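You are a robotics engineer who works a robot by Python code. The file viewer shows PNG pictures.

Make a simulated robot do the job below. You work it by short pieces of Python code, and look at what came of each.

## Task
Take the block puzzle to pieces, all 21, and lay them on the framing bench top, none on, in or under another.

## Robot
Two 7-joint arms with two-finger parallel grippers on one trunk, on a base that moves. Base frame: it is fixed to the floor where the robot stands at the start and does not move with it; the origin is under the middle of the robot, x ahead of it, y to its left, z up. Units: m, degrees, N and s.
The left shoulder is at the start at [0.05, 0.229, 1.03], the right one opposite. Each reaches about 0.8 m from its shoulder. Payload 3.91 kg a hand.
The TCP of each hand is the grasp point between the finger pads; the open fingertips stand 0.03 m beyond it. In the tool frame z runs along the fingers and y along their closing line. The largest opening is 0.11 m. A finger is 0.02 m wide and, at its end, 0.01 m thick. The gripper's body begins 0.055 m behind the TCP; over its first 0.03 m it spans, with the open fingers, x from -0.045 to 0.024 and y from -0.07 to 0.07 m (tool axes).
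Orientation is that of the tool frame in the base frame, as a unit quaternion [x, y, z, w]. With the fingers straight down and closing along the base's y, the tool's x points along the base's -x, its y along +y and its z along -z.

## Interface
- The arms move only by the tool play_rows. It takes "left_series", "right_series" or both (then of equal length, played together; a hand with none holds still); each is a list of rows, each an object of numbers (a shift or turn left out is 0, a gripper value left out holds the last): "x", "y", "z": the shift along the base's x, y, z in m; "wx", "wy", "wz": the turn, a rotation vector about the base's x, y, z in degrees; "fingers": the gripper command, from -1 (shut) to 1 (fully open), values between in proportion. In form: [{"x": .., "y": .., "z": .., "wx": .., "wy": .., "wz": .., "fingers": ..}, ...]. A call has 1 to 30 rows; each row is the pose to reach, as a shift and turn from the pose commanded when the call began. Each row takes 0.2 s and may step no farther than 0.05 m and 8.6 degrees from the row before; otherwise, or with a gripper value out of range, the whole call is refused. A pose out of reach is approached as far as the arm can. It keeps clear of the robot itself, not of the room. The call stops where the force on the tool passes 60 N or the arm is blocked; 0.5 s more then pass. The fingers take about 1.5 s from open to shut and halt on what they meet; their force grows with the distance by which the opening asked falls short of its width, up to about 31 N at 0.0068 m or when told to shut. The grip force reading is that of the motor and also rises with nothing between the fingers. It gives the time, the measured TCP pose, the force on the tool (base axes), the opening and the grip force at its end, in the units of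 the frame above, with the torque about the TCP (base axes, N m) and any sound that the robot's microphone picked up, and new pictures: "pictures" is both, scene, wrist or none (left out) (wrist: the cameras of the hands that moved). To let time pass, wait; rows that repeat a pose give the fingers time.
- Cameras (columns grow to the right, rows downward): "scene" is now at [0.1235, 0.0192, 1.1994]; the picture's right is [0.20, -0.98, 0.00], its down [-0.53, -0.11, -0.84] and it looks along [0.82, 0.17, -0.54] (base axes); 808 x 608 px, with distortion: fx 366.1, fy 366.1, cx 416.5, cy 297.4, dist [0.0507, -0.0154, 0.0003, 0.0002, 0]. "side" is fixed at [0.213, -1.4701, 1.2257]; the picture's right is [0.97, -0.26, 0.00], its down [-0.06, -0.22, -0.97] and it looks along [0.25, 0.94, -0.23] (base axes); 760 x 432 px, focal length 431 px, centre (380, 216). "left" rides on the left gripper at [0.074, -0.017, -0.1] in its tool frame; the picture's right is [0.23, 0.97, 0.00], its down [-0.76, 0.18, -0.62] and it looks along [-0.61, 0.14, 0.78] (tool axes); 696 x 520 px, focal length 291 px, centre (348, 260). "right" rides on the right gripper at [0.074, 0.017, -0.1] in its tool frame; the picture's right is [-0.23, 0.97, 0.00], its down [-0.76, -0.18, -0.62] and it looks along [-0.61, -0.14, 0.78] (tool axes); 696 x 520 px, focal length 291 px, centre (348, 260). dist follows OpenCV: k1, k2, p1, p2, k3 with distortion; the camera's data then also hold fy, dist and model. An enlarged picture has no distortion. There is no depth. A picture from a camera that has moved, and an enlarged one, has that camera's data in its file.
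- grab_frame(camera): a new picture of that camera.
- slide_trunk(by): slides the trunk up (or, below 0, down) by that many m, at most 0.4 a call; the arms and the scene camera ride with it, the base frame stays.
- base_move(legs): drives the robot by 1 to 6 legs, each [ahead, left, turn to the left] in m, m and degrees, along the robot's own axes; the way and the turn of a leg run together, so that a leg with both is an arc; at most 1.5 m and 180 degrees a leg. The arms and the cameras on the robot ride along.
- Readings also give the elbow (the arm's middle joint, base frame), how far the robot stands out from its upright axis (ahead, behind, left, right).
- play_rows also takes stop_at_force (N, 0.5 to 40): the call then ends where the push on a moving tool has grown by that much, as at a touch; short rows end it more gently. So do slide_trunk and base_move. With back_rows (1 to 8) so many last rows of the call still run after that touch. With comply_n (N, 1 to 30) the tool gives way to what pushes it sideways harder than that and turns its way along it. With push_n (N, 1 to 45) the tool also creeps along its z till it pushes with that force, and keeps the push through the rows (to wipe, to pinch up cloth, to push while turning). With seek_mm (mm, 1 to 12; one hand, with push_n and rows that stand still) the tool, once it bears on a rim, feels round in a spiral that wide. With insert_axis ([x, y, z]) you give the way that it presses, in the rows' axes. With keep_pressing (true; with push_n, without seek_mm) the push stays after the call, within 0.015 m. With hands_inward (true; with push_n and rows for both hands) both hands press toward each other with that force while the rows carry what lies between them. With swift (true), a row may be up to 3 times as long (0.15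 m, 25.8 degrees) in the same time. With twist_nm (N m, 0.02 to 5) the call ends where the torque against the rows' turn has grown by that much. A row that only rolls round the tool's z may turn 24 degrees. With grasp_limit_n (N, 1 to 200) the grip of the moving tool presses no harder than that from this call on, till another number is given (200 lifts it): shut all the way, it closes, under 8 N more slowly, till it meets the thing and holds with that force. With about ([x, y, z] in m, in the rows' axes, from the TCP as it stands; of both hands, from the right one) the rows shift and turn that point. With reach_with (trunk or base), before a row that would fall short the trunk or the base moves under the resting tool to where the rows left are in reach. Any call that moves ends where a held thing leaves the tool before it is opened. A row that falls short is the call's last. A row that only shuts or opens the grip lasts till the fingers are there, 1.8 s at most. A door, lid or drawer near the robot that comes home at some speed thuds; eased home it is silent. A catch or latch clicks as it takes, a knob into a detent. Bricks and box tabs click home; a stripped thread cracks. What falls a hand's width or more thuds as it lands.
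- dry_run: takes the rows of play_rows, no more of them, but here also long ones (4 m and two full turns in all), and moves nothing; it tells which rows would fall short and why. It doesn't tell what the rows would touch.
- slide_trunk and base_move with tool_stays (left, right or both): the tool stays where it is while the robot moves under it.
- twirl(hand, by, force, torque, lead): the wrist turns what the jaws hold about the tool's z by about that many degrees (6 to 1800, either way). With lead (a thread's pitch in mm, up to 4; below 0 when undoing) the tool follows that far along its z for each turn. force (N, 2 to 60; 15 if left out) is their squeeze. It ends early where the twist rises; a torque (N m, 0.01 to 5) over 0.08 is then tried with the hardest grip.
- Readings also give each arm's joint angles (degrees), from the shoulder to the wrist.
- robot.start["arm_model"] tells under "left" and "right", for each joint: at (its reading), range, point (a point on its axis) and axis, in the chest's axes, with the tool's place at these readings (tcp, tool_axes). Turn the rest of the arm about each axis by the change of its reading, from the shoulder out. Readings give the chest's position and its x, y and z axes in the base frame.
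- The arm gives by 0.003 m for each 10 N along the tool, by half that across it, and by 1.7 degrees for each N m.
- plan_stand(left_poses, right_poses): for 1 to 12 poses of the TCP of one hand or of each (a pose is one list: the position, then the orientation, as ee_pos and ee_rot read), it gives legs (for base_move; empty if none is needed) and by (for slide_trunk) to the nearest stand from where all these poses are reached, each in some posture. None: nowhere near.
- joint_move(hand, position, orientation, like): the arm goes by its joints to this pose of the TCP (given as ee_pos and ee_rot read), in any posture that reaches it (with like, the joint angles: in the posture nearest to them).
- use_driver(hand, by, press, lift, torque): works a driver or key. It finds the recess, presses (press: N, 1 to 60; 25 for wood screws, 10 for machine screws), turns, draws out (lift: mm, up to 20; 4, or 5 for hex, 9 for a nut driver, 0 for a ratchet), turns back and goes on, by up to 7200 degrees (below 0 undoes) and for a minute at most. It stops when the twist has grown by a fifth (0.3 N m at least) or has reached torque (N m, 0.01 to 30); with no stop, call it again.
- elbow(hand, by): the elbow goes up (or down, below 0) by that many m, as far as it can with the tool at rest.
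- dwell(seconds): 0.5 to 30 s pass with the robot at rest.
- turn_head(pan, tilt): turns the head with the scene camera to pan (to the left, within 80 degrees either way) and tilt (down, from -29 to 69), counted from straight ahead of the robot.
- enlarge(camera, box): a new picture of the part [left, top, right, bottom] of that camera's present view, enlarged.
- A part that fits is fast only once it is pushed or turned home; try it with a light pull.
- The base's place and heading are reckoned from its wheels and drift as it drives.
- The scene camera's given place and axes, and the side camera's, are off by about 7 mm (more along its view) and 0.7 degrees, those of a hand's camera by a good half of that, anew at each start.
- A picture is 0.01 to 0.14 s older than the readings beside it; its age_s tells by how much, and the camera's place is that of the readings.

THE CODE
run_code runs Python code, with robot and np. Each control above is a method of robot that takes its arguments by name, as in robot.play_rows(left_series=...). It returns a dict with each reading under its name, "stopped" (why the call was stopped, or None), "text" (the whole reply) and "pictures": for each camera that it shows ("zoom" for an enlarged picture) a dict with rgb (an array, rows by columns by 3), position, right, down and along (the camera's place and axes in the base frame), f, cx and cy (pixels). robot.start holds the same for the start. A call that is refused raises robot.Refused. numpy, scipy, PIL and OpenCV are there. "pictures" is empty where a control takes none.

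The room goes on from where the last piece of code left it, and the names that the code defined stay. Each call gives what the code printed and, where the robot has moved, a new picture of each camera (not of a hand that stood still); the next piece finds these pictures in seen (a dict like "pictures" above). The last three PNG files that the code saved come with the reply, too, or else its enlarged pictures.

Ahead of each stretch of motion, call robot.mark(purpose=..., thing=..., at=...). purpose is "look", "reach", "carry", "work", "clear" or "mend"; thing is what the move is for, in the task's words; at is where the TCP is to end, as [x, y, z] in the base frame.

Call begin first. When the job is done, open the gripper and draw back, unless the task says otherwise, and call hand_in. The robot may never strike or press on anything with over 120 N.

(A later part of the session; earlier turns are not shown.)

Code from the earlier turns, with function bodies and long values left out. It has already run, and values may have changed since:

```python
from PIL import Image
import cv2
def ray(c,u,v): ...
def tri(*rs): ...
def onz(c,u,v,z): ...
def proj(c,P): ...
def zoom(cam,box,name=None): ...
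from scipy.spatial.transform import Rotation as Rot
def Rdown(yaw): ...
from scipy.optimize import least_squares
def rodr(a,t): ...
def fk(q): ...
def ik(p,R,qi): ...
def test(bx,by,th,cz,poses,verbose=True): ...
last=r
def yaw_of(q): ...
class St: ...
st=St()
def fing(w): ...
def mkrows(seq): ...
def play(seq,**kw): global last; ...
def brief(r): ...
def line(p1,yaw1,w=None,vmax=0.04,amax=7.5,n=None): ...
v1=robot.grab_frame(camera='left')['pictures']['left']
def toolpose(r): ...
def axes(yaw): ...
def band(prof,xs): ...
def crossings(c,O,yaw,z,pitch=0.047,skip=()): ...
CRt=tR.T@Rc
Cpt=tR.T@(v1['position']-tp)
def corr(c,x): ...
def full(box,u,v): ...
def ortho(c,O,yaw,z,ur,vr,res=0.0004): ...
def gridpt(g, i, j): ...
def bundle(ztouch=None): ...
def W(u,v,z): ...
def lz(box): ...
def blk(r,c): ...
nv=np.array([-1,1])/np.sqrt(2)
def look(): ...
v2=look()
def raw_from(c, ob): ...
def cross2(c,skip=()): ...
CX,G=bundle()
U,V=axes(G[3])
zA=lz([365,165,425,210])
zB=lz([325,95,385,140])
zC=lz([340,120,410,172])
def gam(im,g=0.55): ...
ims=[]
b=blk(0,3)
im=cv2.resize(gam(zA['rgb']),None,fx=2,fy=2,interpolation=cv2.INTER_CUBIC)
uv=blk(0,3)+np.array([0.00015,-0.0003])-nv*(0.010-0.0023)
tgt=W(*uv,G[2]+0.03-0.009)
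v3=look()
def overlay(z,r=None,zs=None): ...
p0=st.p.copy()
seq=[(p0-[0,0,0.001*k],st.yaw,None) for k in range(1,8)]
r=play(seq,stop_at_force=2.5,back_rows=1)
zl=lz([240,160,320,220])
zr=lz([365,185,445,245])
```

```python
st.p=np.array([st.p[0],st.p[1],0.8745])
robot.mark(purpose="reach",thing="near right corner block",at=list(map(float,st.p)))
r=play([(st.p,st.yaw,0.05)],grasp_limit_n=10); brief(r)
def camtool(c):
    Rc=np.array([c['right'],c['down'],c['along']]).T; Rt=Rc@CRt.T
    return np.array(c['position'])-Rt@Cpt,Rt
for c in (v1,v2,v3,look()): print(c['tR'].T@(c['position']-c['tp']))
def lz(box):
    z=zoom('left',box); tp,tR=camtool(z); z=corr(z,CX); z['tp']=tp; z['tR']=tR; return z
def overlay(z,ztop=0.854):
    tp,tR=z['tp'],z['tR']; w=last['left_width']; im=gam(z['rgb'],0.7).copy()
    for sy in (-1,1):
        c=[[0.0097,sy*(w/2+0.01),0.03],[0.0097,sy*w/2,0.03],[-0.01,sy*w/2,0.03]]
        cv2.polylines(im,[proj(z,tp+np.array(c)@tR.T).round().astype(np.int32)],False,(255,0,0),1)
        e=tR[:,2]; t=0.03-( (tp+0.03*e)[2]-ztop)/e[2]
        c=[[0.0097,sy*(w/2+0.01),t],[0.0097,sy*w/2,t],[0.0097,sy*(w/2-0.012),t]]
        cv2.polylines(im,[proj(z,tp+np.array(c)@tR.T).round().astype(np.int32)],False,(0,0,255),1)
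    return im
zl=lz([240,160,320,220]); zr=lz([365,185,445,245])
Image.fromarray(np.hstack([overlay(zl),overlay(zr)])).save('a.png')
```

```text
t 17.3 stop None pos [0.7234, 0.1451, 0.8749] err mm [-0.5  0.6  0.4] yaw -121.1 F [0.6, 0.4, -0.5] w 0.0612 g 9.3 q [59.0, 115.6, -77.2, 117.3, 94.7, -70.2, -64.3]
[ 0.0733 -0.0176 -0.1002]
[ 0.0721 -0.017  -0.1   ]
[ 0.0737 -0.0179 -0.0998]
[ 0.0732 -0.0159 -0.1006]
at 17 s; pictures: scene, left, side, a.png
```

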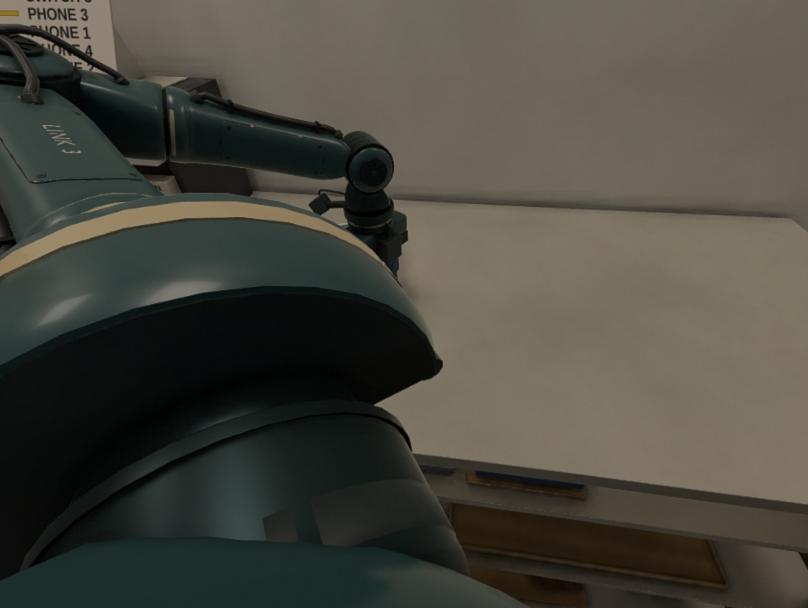

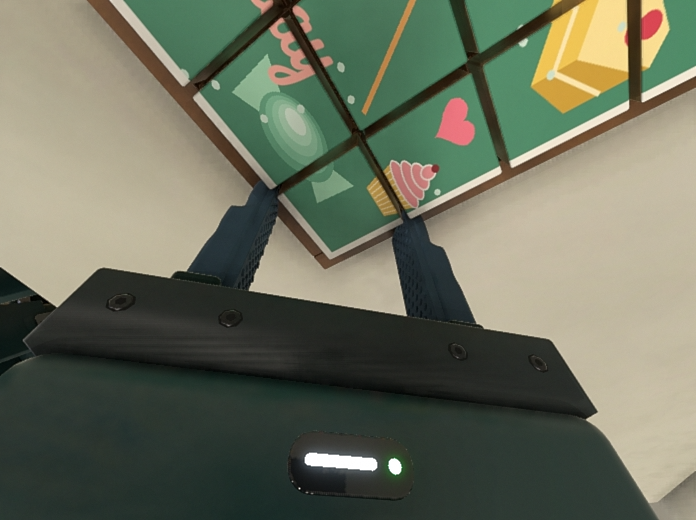

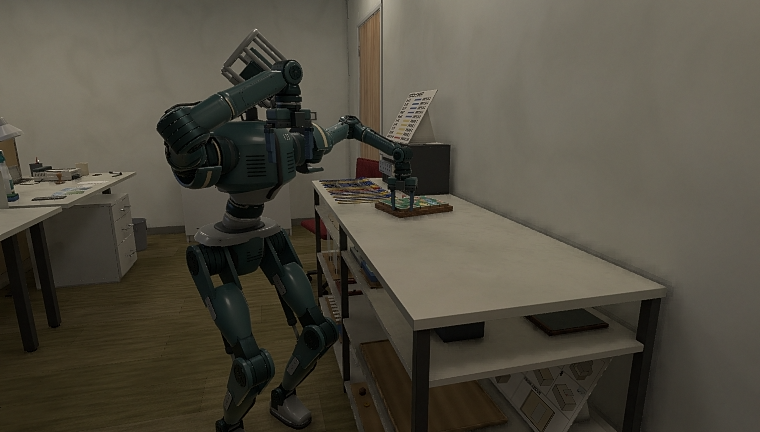

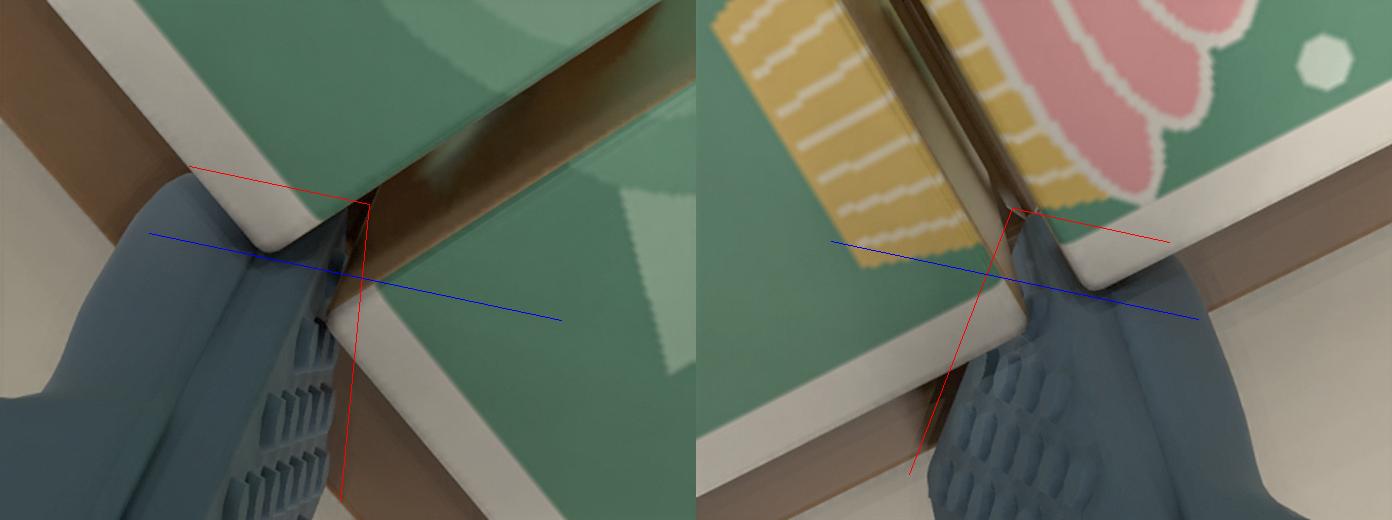

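```python
p0=st.p.copy()
robot.mark(purpose="carry",thing="near right corner block",at=[0.825,0.03,0.865])
r=play([(p0+[0,0,h],st.yaw,None) for h in (0.002,0.006,0.012,0.02,0.03,0.04,0.046,0.048)],pictures='wrist'); brief(r)
zl=lz([250,60,430,195]); Image.fromarray(gam(zl['rgb'],0.7)).save('a.png')
zoom('side',[385,180,445,222],'c.png')
```

```text
t 19.2 stop None pos [0.7224, 0.1448, 0.9236] err mm [-1.5  0.3  1.1] yaw -121.1 F [-0.6, -0.2, -0.8] w 0.0612 g 8.9 q [60.3, 118.1, -69.5, 117.9, 99.2, -78.2, -65.4]
at 19 s; pictures: scene, left, side, a.png, c.png
```

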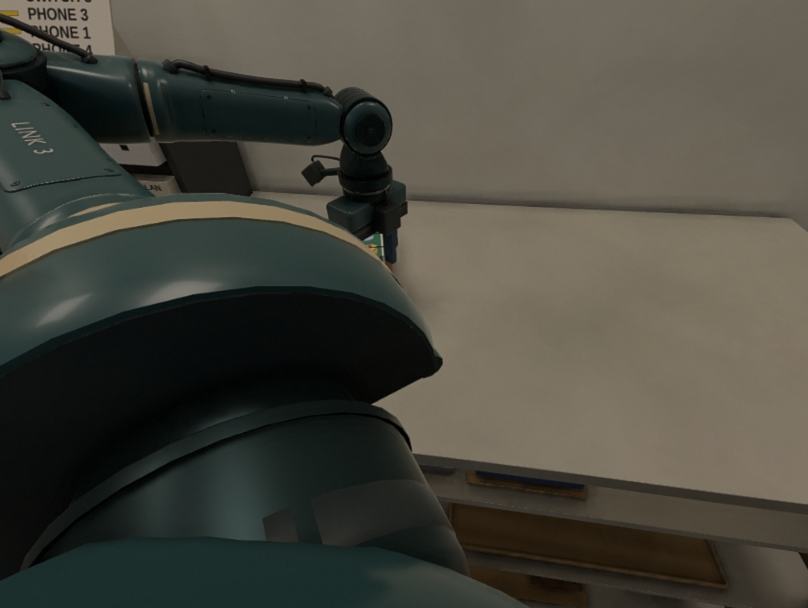

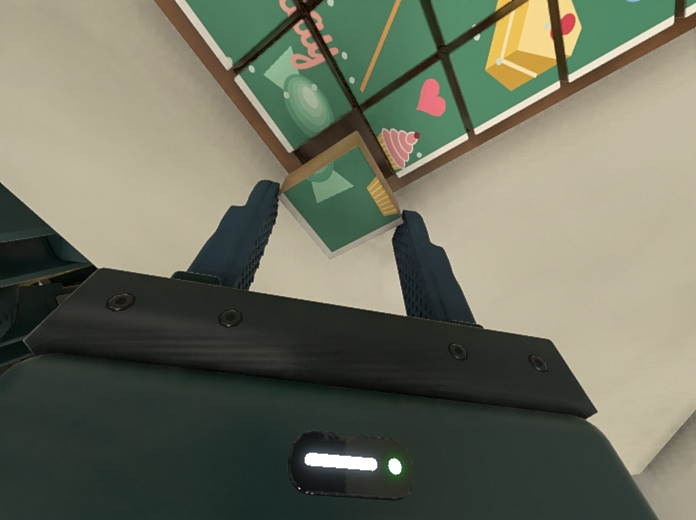

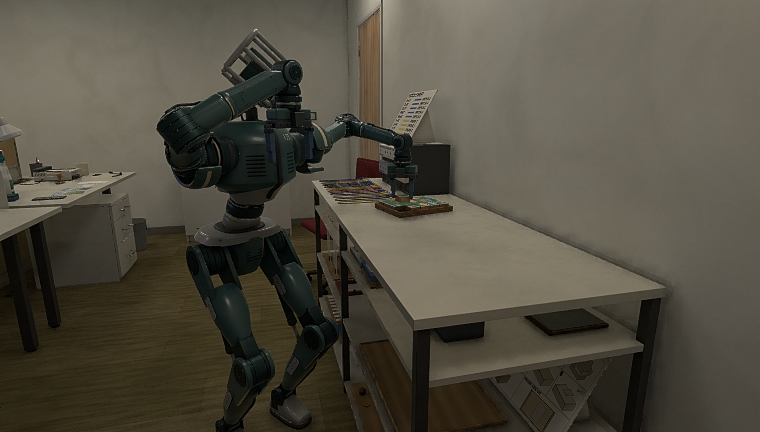

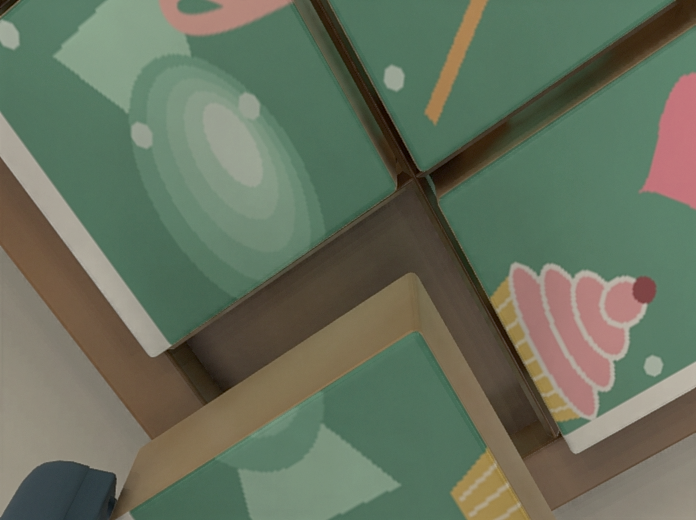

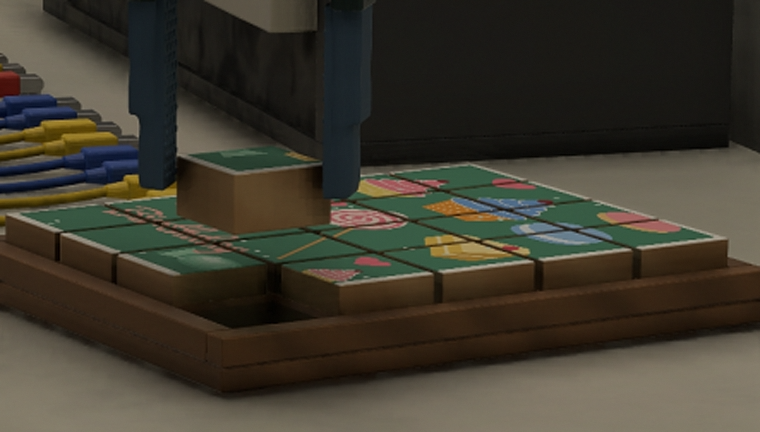

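```python
ZT=0.854; ZG=0.8748
XS=[0.825,0.75,0.675,0.60]; YS=[0.03,-0.04,-0.11,-0.18,-0.25]
def sm(t): t=np.clip(t,0,1); return t*t*(3-2*t)
def arc(p1,yaw1,zc,w=None,w0=None,up=0.03,down=0.025,vmax=0.042,amax=8.0,wspan=(0.15,0.8),vend=0.008,vstart=0.008):
    """rise straight by up, swing over at height zc, come straight down the last `down`; returns timed rows"""
    p0=st.p.copy(); p1=np.array(p1,float); y0=st.yaw
    a=p0+[0,0,up]; b=p1+[0,0,down]
    t=np.linspace(0,1,300)[:,None]
    h=(8*zc-a[2]-b[2])/6
    ca=np.r_[a[:2],max(h,a[2])]; cb=np.r_[b[:2],max(h,b[2])]
    B=(1-t)**3*a+3*(1-t)**2*t*ca+3*(1-t)*t**2*cb+t**3*b
    P=np.vstack([np.linspace(p0,a,40)[:-1],B,np.linspace(b,p1,40)[1:]])
    fr=np.r_[np.zeros(39),sm(t[:,0]),np.ones(39)]
    Y=y0+(yaw1-y0)*fr
    ds=np.linalg.norm(np.diff(P,axis=0),axis=1); s=np.r_[0,np.cumsum(ds)]; sc=(s[1:]+s[:-1])/2
    acc=0.009
    v=np.minimum(vmax,np.minimum(np.sqrt(vstart**2+2*acc*sc),np.sqrt(vend**2*0.25+2*acc*0.7*(s[-1]-sc))))
    dt=np.maximum(ds/v,np.abs(np.diff(Y))/amax); T=np.r_[0,np.cumsum(dt)]
    n=int(np.ceil(T[-1])); out=[]
    for k in range(1,n+1):
        tt=T[-1]*k/n; q=np.array([np.interp(tt,T,P[:,i]) for i in range(3)]); f=np.interp(tt,T,fr)
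        ww=None if w is None else (w if f>wspan[0] else None)
        out.append((q,float(np.interp(tt,T,Y)),ww))
    return out
def tcp_for(center,yaw,off,z):
    # off: block centre in the tool's x,y
    M=Rdown(yaw).as_matrix(); P=np.array([center[0],center[1],0.])-M@np.array([off[0],off[1],0]); P[2]=z; return P
tgt=tcp_for((XS[0],YS[0]),-135,(0.007,0),0.866)
chk=[(tcp_for((x,y),-135,(0.007,0),0.858),-135,None) for x,y in [(XS[0],YS[0]),(XS[0],YS[-1]),(XS[-1],YS[-1]),(XS[-1],YS[0])]]
print(robot.dry_run(left_series=mkrows(chk))['text'])
robot.mark(purpose="carry",thing="near right corner block",at=[float(tgt[0]),float(tgt[1]),0.858])
seq=arc(tgt,-135,0.925,up=0.0,down=0.015); print(len(seq))
r=play(seq); brief(r)
p0=st.p.copy()
r=play([(p0-[0,0,0.002*k],st.yaw,None) for k in range(1,8)],stop_at_force=2.0); print(r['text'])
zoom('side',[385,185,475,236],'c.png')
```

```text
every row is in reach
9
t 21.4 stop None pos [0.8196, 0.0256, 0.8656] err mm [-0.5  0.5 -0.4] yaw -135.1 F [0.2, 0.2, -0.6] w 0.0612 g 9.2 q [54.2, 85.1, -59.2, 90.0, 87.3, -85.3, -76.6]
time_s: 22.6
left_ee_pos: [0.8193, 0.0258, 0.8635]
left_ee_rot: [0.924, 0.382, -0.001, 0.0]
left_wrist_force: [0.0, -0.1, 1.3]
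left_ft_torque: [0.01, -0.05, -0.05]
left_width: 0.0612
left_gripper_force: 8.9
left_joint angles: [53.8, 85.1, -59.4, 90.0, 87.2, -84.6, -76.6]
left_elbow: [0.6487, 0.2672, 1.0821]
right_ee_pos: [0.2798, -0.301, 1.1297]
right_ee_rot: [0.456, 0.89, 0.0, -0.001]
right_wrist_force: [-0.1, -0.1, 0.8]
right_ft_torque: [0.02, 0.0, -0.01]
right_width: 0.1102
right_gripper_force: 0.0
right_joint angles: [105.9, 29.0, -64.8, 109.0, -63.9, 115.1, -90.9]
right_elbow: [0.0497, -0.4369, 1.1842]
left joints allow a turn about the tool's z of: [90.0, -240.0]
trunk travel left (down, up): [-0.321, 0.182]
robot x, y, heading: [0.1589, 0.0331, -54.7]
stands out: [0.449, 0.295, 0.631, 0.43]
chest position: [0.1596, 0.0313, 1.1013]
chest axes: [[0.5828, -0.8126, 0.0], [0.8126, 0.5828, 0.0], [-0.0001, 0.0, 1.0]]
head pan, tilt: [62.0, 42.0]
stopped in row 4 (left hand): the force on the tool changed by as much as was asked; the commanded pose now lies on the row's line, as far along as the tool got
at 23 s; pictures: scene, left, side, c.png
```

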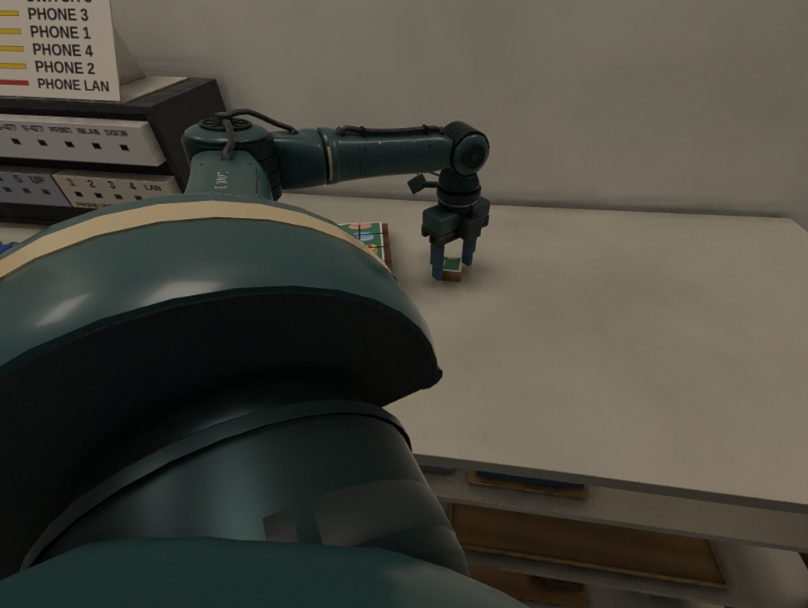

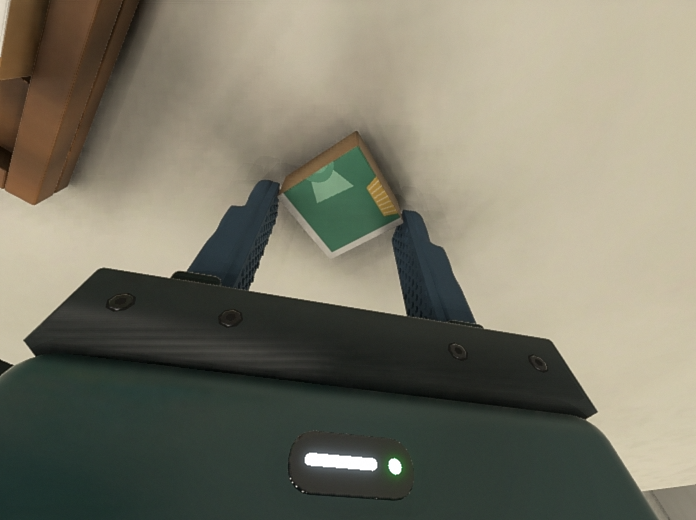

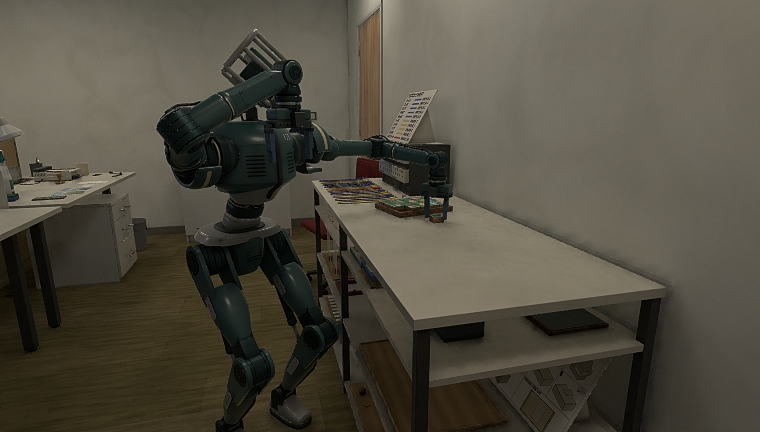

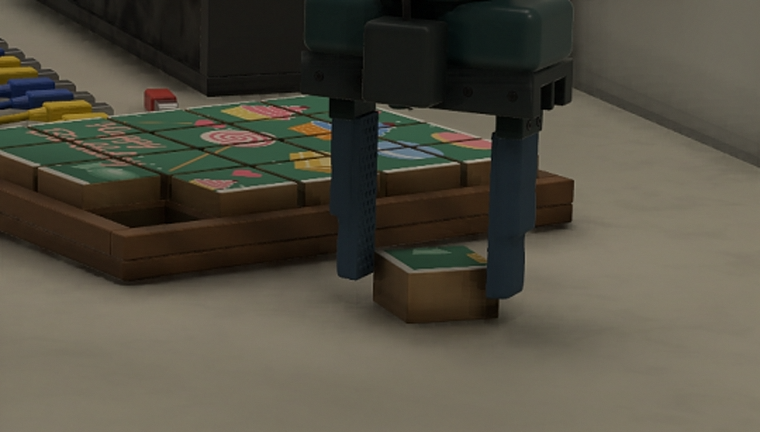

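```python
st.p=np.array([p0[0],p0[1],0.8635]); st.R=Rdown(-135); st.yaw=-135
z=zoom('side',[392,204,416,218]); Image.fromarray(gam(z['rgb'],0.5)).save('a.png')
z=lz([0,30,130,210]); Image.fromarray(gam(z['rgb'],0.6)).save('b.png')
```

```text
at 23 s; pictures: a.png, b.png
```

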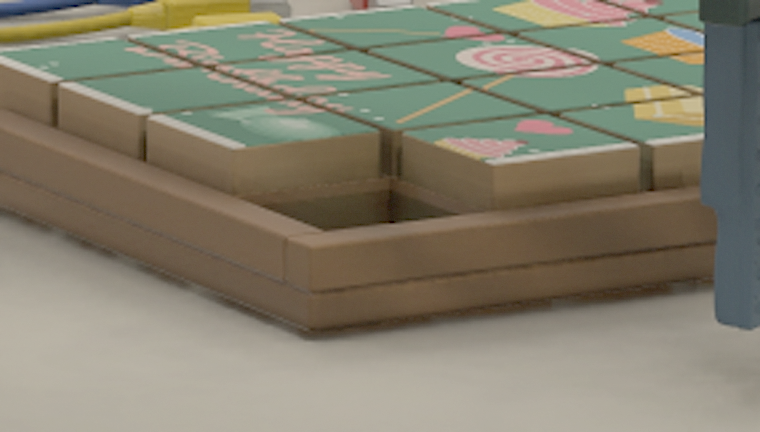

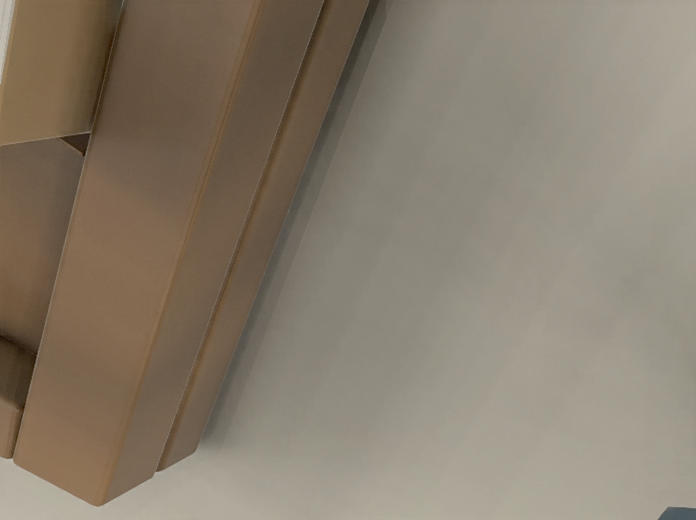

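```python
CX,G=bundle(ztouch=0.854)
A_=0.044; ZG=0.8748; ZH=ZT+0.04; ZP=0.8638
def ang(v): return np.degrees(np.arctan2(v[1],v[0]))
def wrap(y,lo=-150):  # the gripper is symmetric: bring yaw into [lo,lo+180)
    return (y-lo)%180+lo
def grasp_pose(C,byaw,spec):
    """C: block centre (xy), byaw: its yaw. Returns tcp xy, yaw, expected width, opening"""
    U,V=axes(byaw); U=U[:2];V=V[:2]; C=np.array(C[:2]); k=spec[0]
    if k=='P':
        d=U if spec[1]=='u' else V
        return C,wrap(ang(d)-90,spec[2] if len(spec)>2 else -150),A_,0.060
    su,sv=spec[1],spec[2]      # the free corner of the block
    if k=='A':
        n=-(su*U+sv*V)/np.sqrt(2); d=np.array([-n[1],n[0]])
        return C+n*(0.0021-0.0097),wrap(ang(d)-90),0.0612,0.074
    ph=np.radians(35); de=0.0018
    if spec[3]=='v': f=sv*V; g=su*U     # one finger's edge bears on the face f; the notch is on side g
    else: f=su*U; g=sv*V
    Pn=C+A_/2*(g-f); d=-f*np.cos(ph)+g*np.sin(ph); n=-g*np.cos(ph)-f*np.sin(ph)
    w=A_/np.cos(ph)+de*np.tan(ph)
    return Pn-d*w/2+n*(de-0.0097),wrap(ang(d)-90),w,0.069
def measure(rc,name='a.png',spec=None):
    C=W(*blk(*rc),ZT); full=look(); q=proj(corr(full,CX),C)[0]
    z=lz([int(q[0]-110),int(q[1]-82),int(q[0]+110),int(q[1]+82)])
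    res=0.0001; byaw=G[3]; Cc=C.copy()
    for it,rad in enumerate((22,10)):
        im=ortho(z,Cc[:2],byaw,ZT,(-0.034,0.034),(-0.034,0.034),res); f=cv2.GaussianBlur(im.astype(np.float32),(0,0),1.5)
        gx=cv2.Sobel(f,cv2.CV_32F,1,0); gy=cv2.Sobel(f,cv2.CV_32F,0,1); e={}
        for nm,g,c0,sg in (('L',gx,120,1),('R',gx,560,-1),('T',gy.transpose(1,0,2),120,1),('B',gy.transpose(1,0,2),560,-1)):
            o=[]
            for a,b in ((150,290),(390,530)):
                pr=np.median(sg*(g[a:b,c0-rad:c0+rad+1,1]*1.0+g[a:b,c0-rad:c0+rad+1,2]*0.5-g[a:b,c0-rad:c0+rad+1,0]*0.4),0)
                o.append(np.argmax(pr)-rad)
            e[nm]=o
        du=np.mean(e['L']+e['R'])*res; dv=-np.mean(e['T']+e['B'])*res
        rots=[(e['L'][1]-e['L'][0])/240,(e['R'][1]-e['R'][0])/240,-(e['T'][1]-e['T'][0])/240,-(e['B'][1]-e['B'][0])/240]
        U,V=axes(byaw); Cc=Cc+du*U+dv*V; byaw+=np.degrees(np.median(rots))
    size=(44+(np.mean(e['R'])-np.mean(e['L']))*0.1,44+(np.mean(e['B'])-np.mean(e['T']))*0.1)
    im=gam(ortho(z,Cc[:2],byaw,ZT,(-0.055,0.055),(-0.055,0.055),0.0002),0.7).copy(); cv2.rectangle(im,(165,165),(385,385),(255,0,0),1)
    U,V=axes(byaw)
    if spec:
        xy,yw,w,op=grasp_pose(Cc,byaw,spec); M=Rdown(yw).as_matrix()
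        for ww,col in ((op,(0,0,255)),(w,(255,255,0))):
            for sy in (-1,1):
                c=np.array([[0.0097,sy*ww/2,0],[0.0097,sy*(ww/2+0.01),0],[-0.0097,sy*(ww/2+0.01),0],[-0.0097,sy*ww/2,0]])@M.T+np.r_[xy,ZT]-Cc
                cv2.polylines(im,[np.stack([275+c@U/0.0002,275-c@V/0.0002],1).round().astype(np.int32)],True,col,1)
    Image.fromarray(im).save(name)
    print('block',rc,'off mm (u,v)',np.round([(Cc-C)@U*1000,(Cc-C)@V*1000],1),'yaw %.1f'%byaw,'size',np.round(size,1),e,'tool-cmd mm',np.round((z['tp']-st.p)*1000,1))
    return dict(C=Cc,yaw=byaw,tp=z['tp'],tyaw=yaw_of(Rot.from_matrix(z['tR']).as_quat()),size=size,C0=C)
def nm(rc): return "puzzle block, row %d column %d"%(rc[0]+1,rc[1]+1)
def fl(p): return [round(float(x),4) for x in p]
def release(w):
    robot.mark(purpose="clear",thing="puzzle block",at=fl(st.p+[0,0,0.02]))
    r=play([(st.p,st.yaw,w)]); return r
def approach(rc,spec,z=None):
    xy,yw,w,op=grasp_pose(W(*blk(*rc),ZT),G[3],spec)
    robot.mark(purpose="reach",thing=nm(rc),at=fl(np.r_[xy,ZG]))
    seq=arc(np.r_[xy,ZH],yw,0.915,w=op,up=0.022,down=0.0)
    r=play(seq); return r
release(0.069)
spec=('B',1,-1,'v'); rc=(1,3)
r=approach(rc,spec); brief(r)
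m=measure(rc,spec=spec)
```

```text
cam mm [ 0.6131  5.9004 -2.7242] deg [0.3674 0.0998 0.1993] grid [ 0.8036  0.2429  0.8541 13.9749  0.0477] sd [0.0007 0.0007 0.0004 0.1729 0.0002] fing 0.0006711574021630541 rms 0.38643224843038426 [-0.32   -0.2727 -0.2879 -0.257  -0.1647 -0.0776 -0.2188 -0.1395 -0.1526
  0.7958  0.577   0.1196]
t 25.5 stop None pos [0.7728, 0.1479, 0.8933] err mm [ 0.  -0.5 -0.7] yaw -111.0 F [-0.1, -0.3, 0.3] w 0.0696 g 0.1 q [52.4, 112.0, -68.5, 105.8, 99.6, -73.1, -61.6]
block (1, 3) off mm (u,v) [ 0.1 -0.3] yaw 14.0 size [44. 45.] {'L': [np.int64(-2), np.int64(2)], 'R': [np.int64(0), np.int64(0)], 'T': [np.int64(-6), np.int64(-5)], 'B': [np.int64(5), np.int64(5)]} tool-cmd mm [-0.1 -0.6 -0.6]
at 25 s; pictures: scene, left, side, a.png
```

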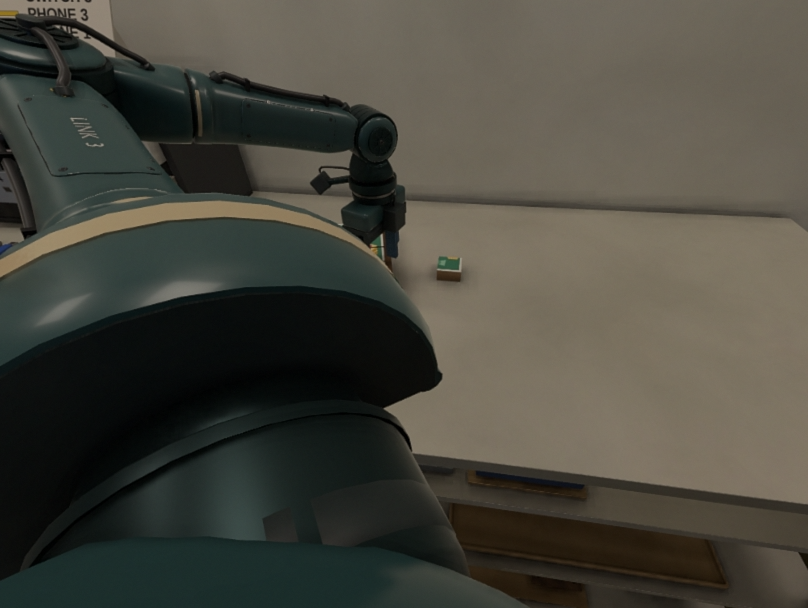

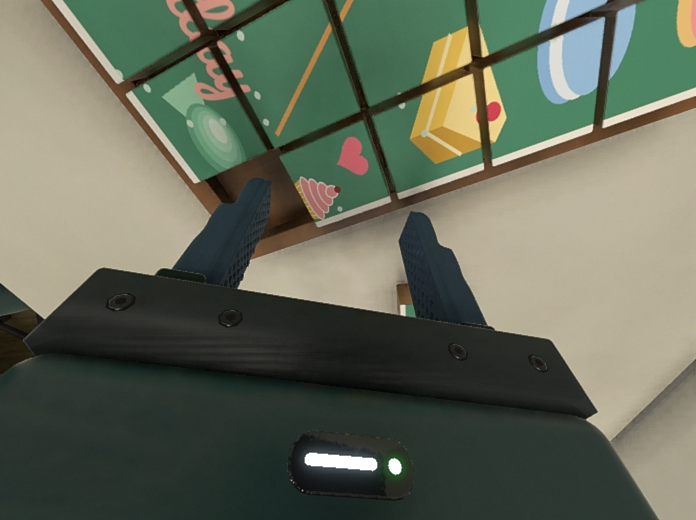

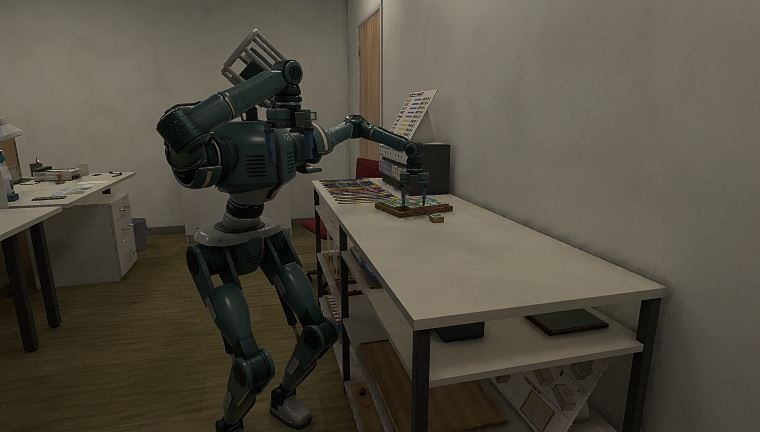

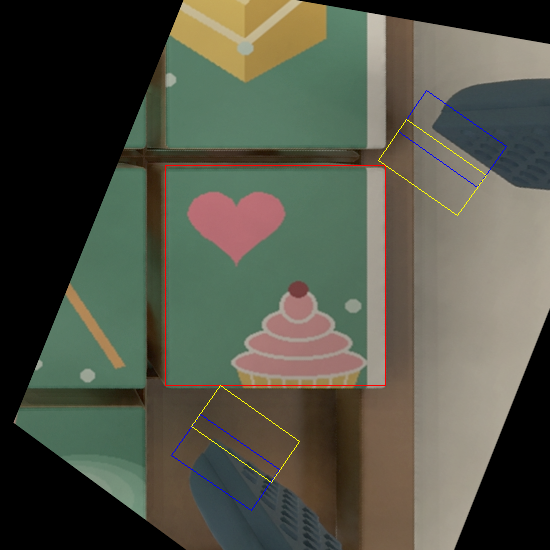

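```python
def measure(rc,name='a.png',spec=None):
    C=W(*blk(*rc),ZT); full=look(); q=proj(corr(full,CX),C)[0]
    z=lz([max(0,int(q[0]-120)),max(0,int(q[1]-90)),int(q[0]+120),int(q[1]+90)])
    res=0.0001; byaw=G[3]; Cc=C.copy()
    for it,rad in enumerate((22,10)):
        U,V=axes(byaw); cu=(z['position']-Cc)@U; cv_=(z['position']-Cc)@V
        use={'L':cu>-0.024,'R':cu<0.024,'B':cv_>-0.024,'T':cv_<0.024}
        im=ortho(z,Cc[:2],byaw,ZT,(-0.034,0.034),(-0.034,0.034),res); f=cv2.GaussianBlur(im.astype(np.float32),(0,0),1.5)
        gx=cv2.Sobel(f,cv2.CV_32F,1,0); gy=cv2.Sobel(f,cv2.CV_32F,0,1); e={}
        for k,g,c0,sg in (('L',gx,120,1),('R',gx,560,-1),('T',gy.transpose(1,0,2),120,1),('B',gy.transpose(1,0,2),560,-1)):
            o=[]
            for a,b in ((150,290),(390,530)):
                s_=g[a:b,c0-rad:c0+rad+1]; pr=np.median(sg*(s_[...,1]+s_[...,2]*0.5-s_[...,0]*0.4),0)
                o.append(int(np.argmax(pr)-rad))
            e[k]=o
        du=np.mean([e[k] for k in 'LR' if use[k]])*res; dv=-np.mean([e[k] for k in 'TB' if use[k]])*res
        rots=[(e[k][1]-e[k][0])/240*(1 if k in 'LR' else -1) for k in 'LRTB' if use[k]]
        Cc=Cc+du*U+dv*V; byaw+=np.degrees(np.mean(rots))
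    im=gam(ortho(z,Cc[:2],byaw,ZT,(-0.055,0.055),(-0.055,0.055),0.0002),0.7).copy()
    for a in (165,385):
        for b in (165,385): cv2.drawMarker(im,(a,b),(255,0,255),cv2.MARKER_CROSS,16,1)
    U,V=axes(byaw)
    if spec:
        xy,yw,w,op=grasp_pose(Cc,byaw,spec); M=Rdown(yw).as_matrix()
        for ww,col in ((op,(0,0,255)),(w,(255,255,0))):
            for sy in (-1,1):
                c=np.array([[0.0097,sy*ww/2,0],[0.0097,sy*(ww/2+0.01),0],[-0.0097,sy*(ww/2+0.01),0],[-0.0097,sy*ww/2,0]])@M.T+np.r_[xy,ZT]-Cc
                cv2.polylines(im,[np.stack([275+c@U/0.0002,275-c@V/0.0002],1).round().astype(np.int32)],True,col,1)
    if name: Image.fromarray(im).save(name)
    print('block',rc,'off mm (u,v)',np.round([(Cc-C)@U*1000,(Cc-C)@V*1000],1),'yaw %.1f'%byaw,{k+('*' if use[k] else ''):v for k,v in e.items()},'tool-cmd mm',np.round((z['tp']-st.p)*1000,1))
    return dict(C=Cc,yaw=byaw,tp=z['tp'],tyaw=yaw_of(Rot.from_matrix(z['tR']).as_quat()),C0=C,im=im)
def descend(rc,spec,m):
    xy,yw,w,op=grasp_pose(m['C'],m['yaw'],spec)
    dy=(yw-m['tyaw']+90)%180-90
    tgt=np.r_[st.p[:2]+xy-m['tp'][:2],ZG]; p0=st.p.copy(); y0=st.yaw
    robot.mark(purpose="reach",thing=nm(rc),at=fl(tgt))
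    seq=[]
    for f,g in ((0.24,0.6),(0.5,1),(0.75,1),(0.93,1),(1,1)):
        seq.append((np.r_[p0[:2]+(tgt[:2]-p0[:2])*g,p0[2]+(tgt[2]-p0[2])*f],y0+dy*g,None))
    r=play(seq,stop_at_force=4); return r,w
def close(w,lim=10):
    r=play([(st.p,st.yaw,max(w-0.012,0))],grasp_limit_n=lim); return r
def fingers_pic(name='b.png'):
    w=last['left_width']; ims=[]
    zl=lz([235,150,335,225]); zr=lz([350,175,450,250])
    Image.fromarray(np.hstack([overlay(zl),overlay(zr)])).save(name)
m=measure(rc,spec=spec)
r,w=descend(rc,spec,m); brief(r); print(w)
fingers_pic()
```

```text
block (1, 3) off mm (u,v) [ 0.1 -0.9] yaw 14.0 {'L': [-2, -2], 'R*': [0, 0], 'T': [1, -10], 'B*': [0, 0]} tool-cmd mm [-0.1 -0.6 -0.6]
t 26.7 stop None pos [0.7716, 0.149, 0.8739] err mm [-0.5  0.3 -0.9] yaw -111.0 F [0.6, -0.1, -0.1] w 0.0696 g 0.1 q [51.5, 111.0, -70.8, 105.6, 98.7, -70.1, -61.4]
0.05497445547428154
at 27 s; pictures: scene, left, side, a.png, b.png
```

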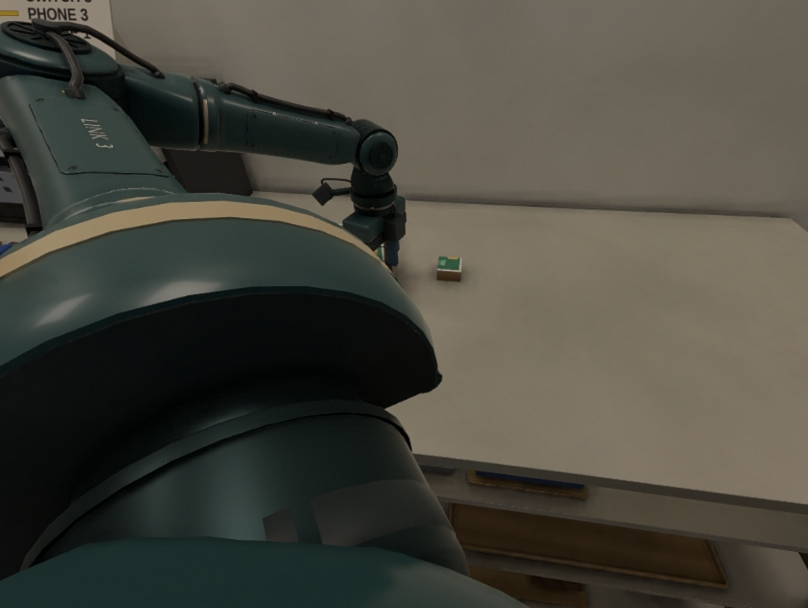

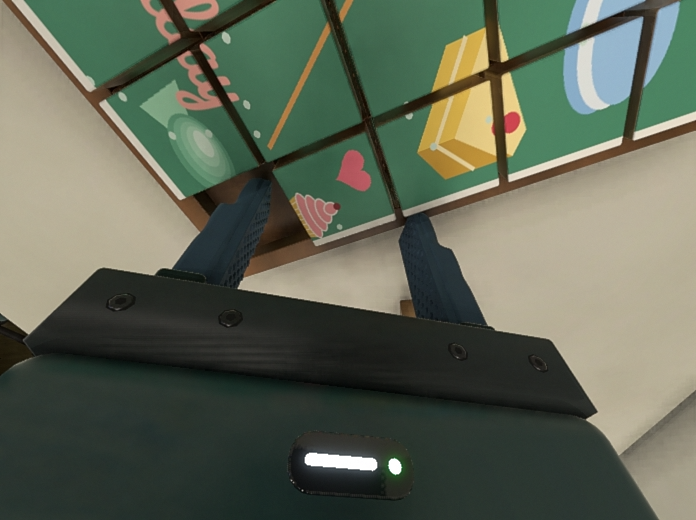

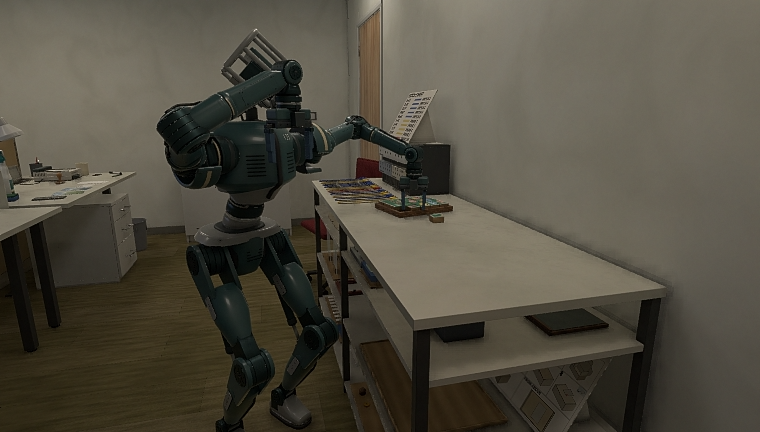

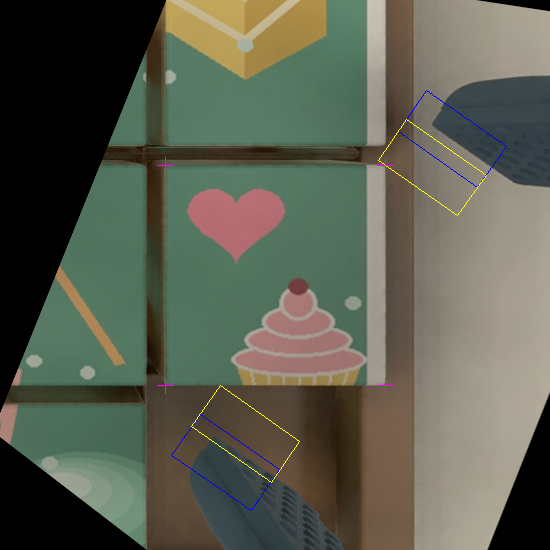

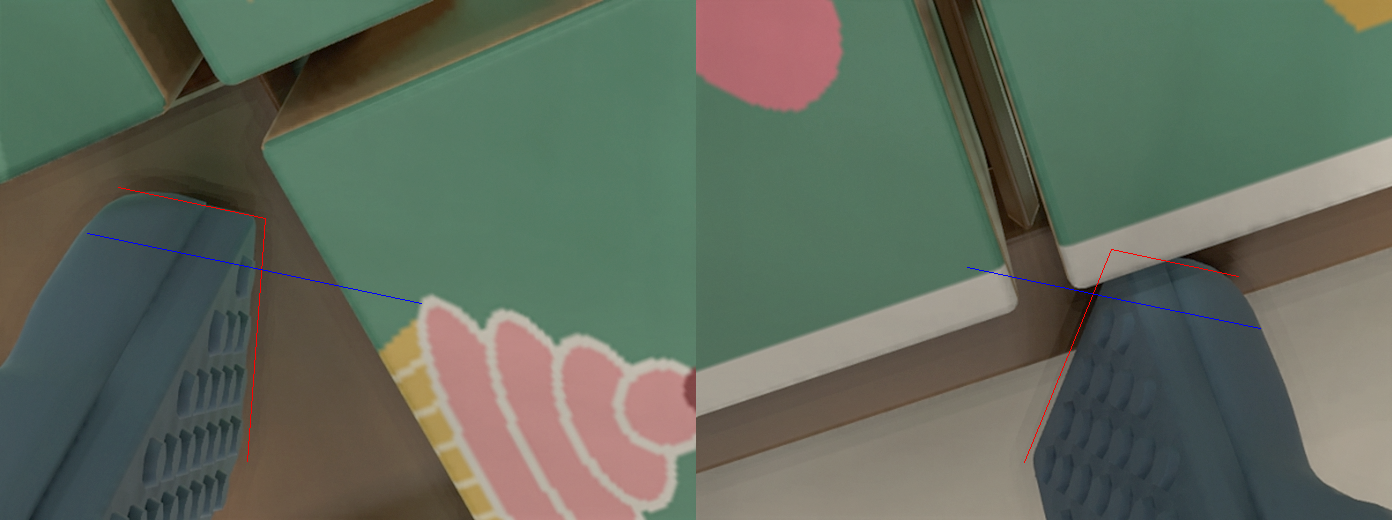

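```python
r=close(w); brief(r)
fingers_pic('a.png')
def lift(rc,dest):
    p0=st.p.copy()
    robot.mark(purpose="carry",thing=nm(rc),at=fl(dest))
    return play([(p0+[0,0,h],st.yaw,None) for h in (0.003,0.009,0.018,0.028,0.035,0.038)])
if abs(r['left_width']-w)<0.003:
    r=lift(rc,[XS[1],YS[0],ZP]); brief(r)
    zl=lz([240,90,440,270]); Image.fromarray(gam(zl['rgb'],0.7)).save('b.png')
    zoom('side',[385,180,445,222],'c.png')
```

```text
t 28.7 stop None pos [0.7719, 0.1482, 0.8736] err mm [-0.2 -0.5 -1.2] yaw -110.9 F [1.3, -1.7, -0.5] w 0.0528 g 9.5 q [51.5, 111.1, -70.8, 105.6, 98.8, -69.9, -61.3]
t 30.3 stop None pos [0.7713, 0.1485, 0.9134] err mm [-0.8 -0.2  0.6] yaw -111.1 F [0.4, 0.2, -0.9] w 0.0471 g 8.1 q [54.8, 112.5, -67.1, 106.1, 99.8, -77.1, -61.6]
at 30 s; pictures: scene, left, side, a.png, b.png, c.png
```

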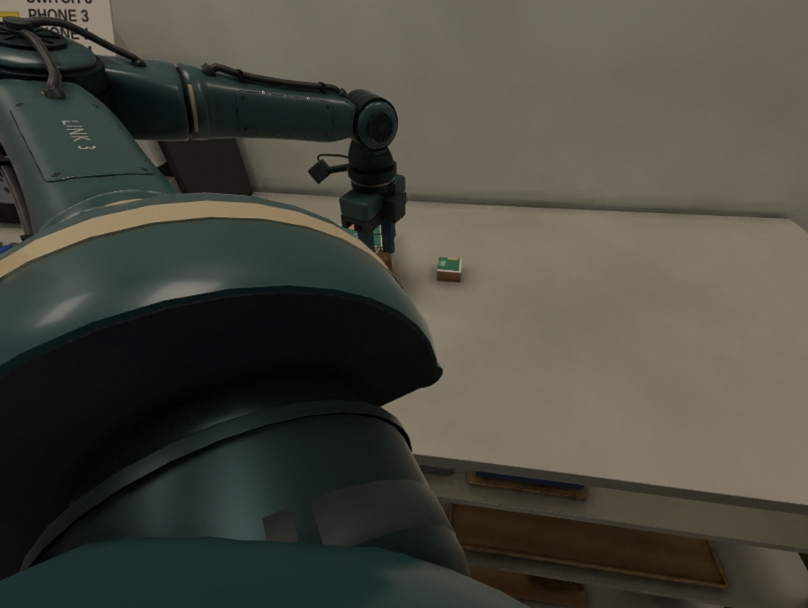

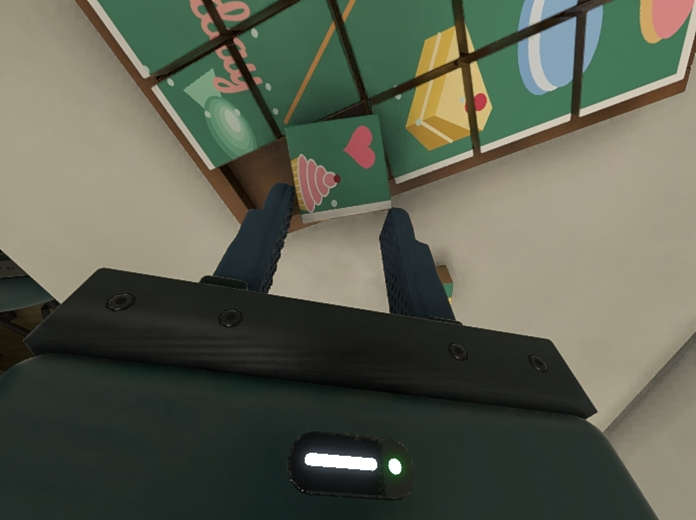

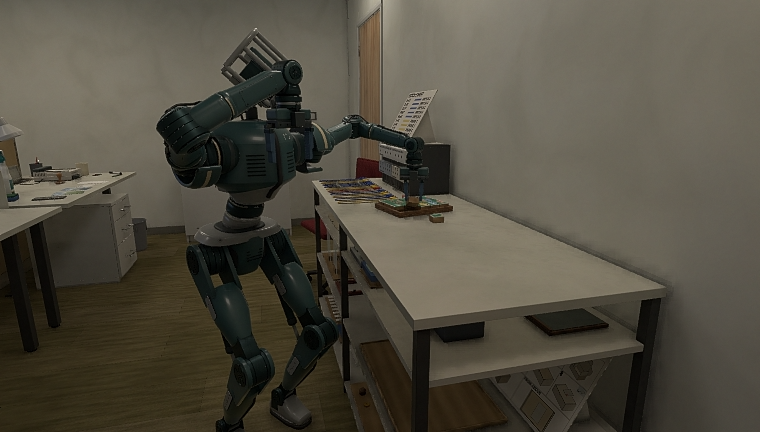

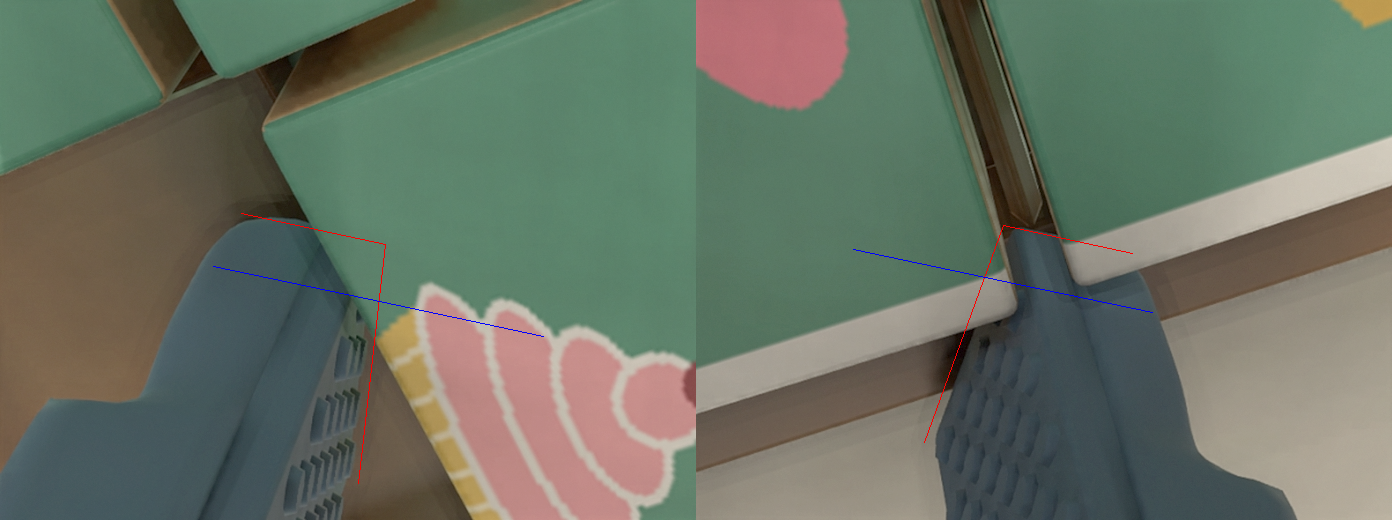

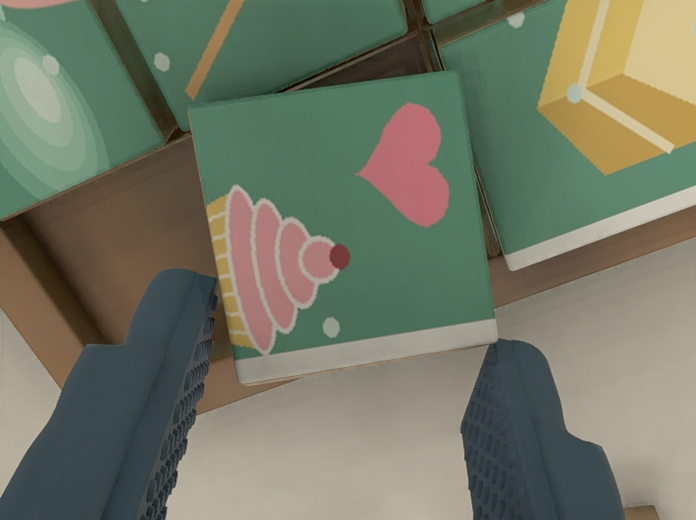

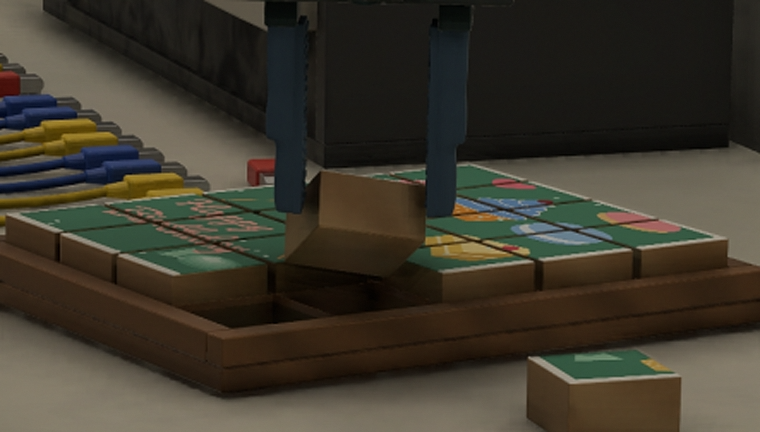

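```python
def pnp(z,px,x0=None):
    M=np.array([[-1,-1,0],[-1,1,0],[1,1,0],[1,-1,0]])*0.0218
    def f(x): return (proj(z,x[:3]+Rot.from_rotvec(x[3:]).apply(M))-np.array(px)).ravel()
    best=[]
    for yw in range(-180,180,45):
        for tl in ((0,0),(25,0),(-25,0),(0,25),(0,-25)):
            s=least_squares(f,np.r_[z['tp']-[0,0,0.025],Rot.from_euler('xyz',[*tl,yw],degrees=True).as_rotvec()])
            best.append((s.cost,s.x))
    best.sort(key=lambda a:a[0]); c,x=best[0]; R=Rot.from_rotvec(x[3:])
    top=x[:3]+R.apply(M); nz=R.apply([0,0,1]); nz*=np.sign(nz[2]); bot=top-nz*0.022
    print('cost',c,'tilt',np.degrees(np.arccos(nz[2])),'normal',nz)
    print('top',top,'bot',bot,sep='\n'); print('in tool',(np.vstack([top,bot])-z['tp'])@z['tR']*1000,sep='\n')
    return top,bot
top,bot=pnp(zl,[(189,106),(457,70),(497,341),(240,384)])
z=lz([365,180,425,225]); z2_=lz([262,165,322,210]); Image.fromarray(np.hstack([overlay(z2_),overlay(z)])).save('a.png')
z=zoom('side',[398,190,430,212]); Image.fromarray(gam(z['rgb'],0.6)).save('b.png')
```

```text
cost 1.2396378573835338 tilt 32.39606903569542 normal [0.208  0.4938 0.8444]
top
[[0.7525 0.192  0.8768]
 [0.7951 0.1892 0.8679]
 [0.7971 0.1514 0.8895]
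 [0.7545 0.1541 0.8984]]
bot
[[0.7479 0.1811 0.8582]
 [0.7905 0.1784 0.8493]
 [0.7925 0.1405 0.8709]
 [0.7499 0.1433 0.8798]]
in tool
[[ 33.7045 -32.6788  37.1577]
 [ 46.5287   8.0665  45.8989]
 [ 12.0212  23.5803  24.2236]
 [ -0.803  -17.1651  15.4824]
 [ 21.915  -32.9515  55.7296]
 [ 34.7392   7.7939  64.4708]
 [  0.2317  23.3076  42.7954]
 [-12.5925 -17.4377  34.0542]]
at 30 s; pictures: a.png, b.png
```

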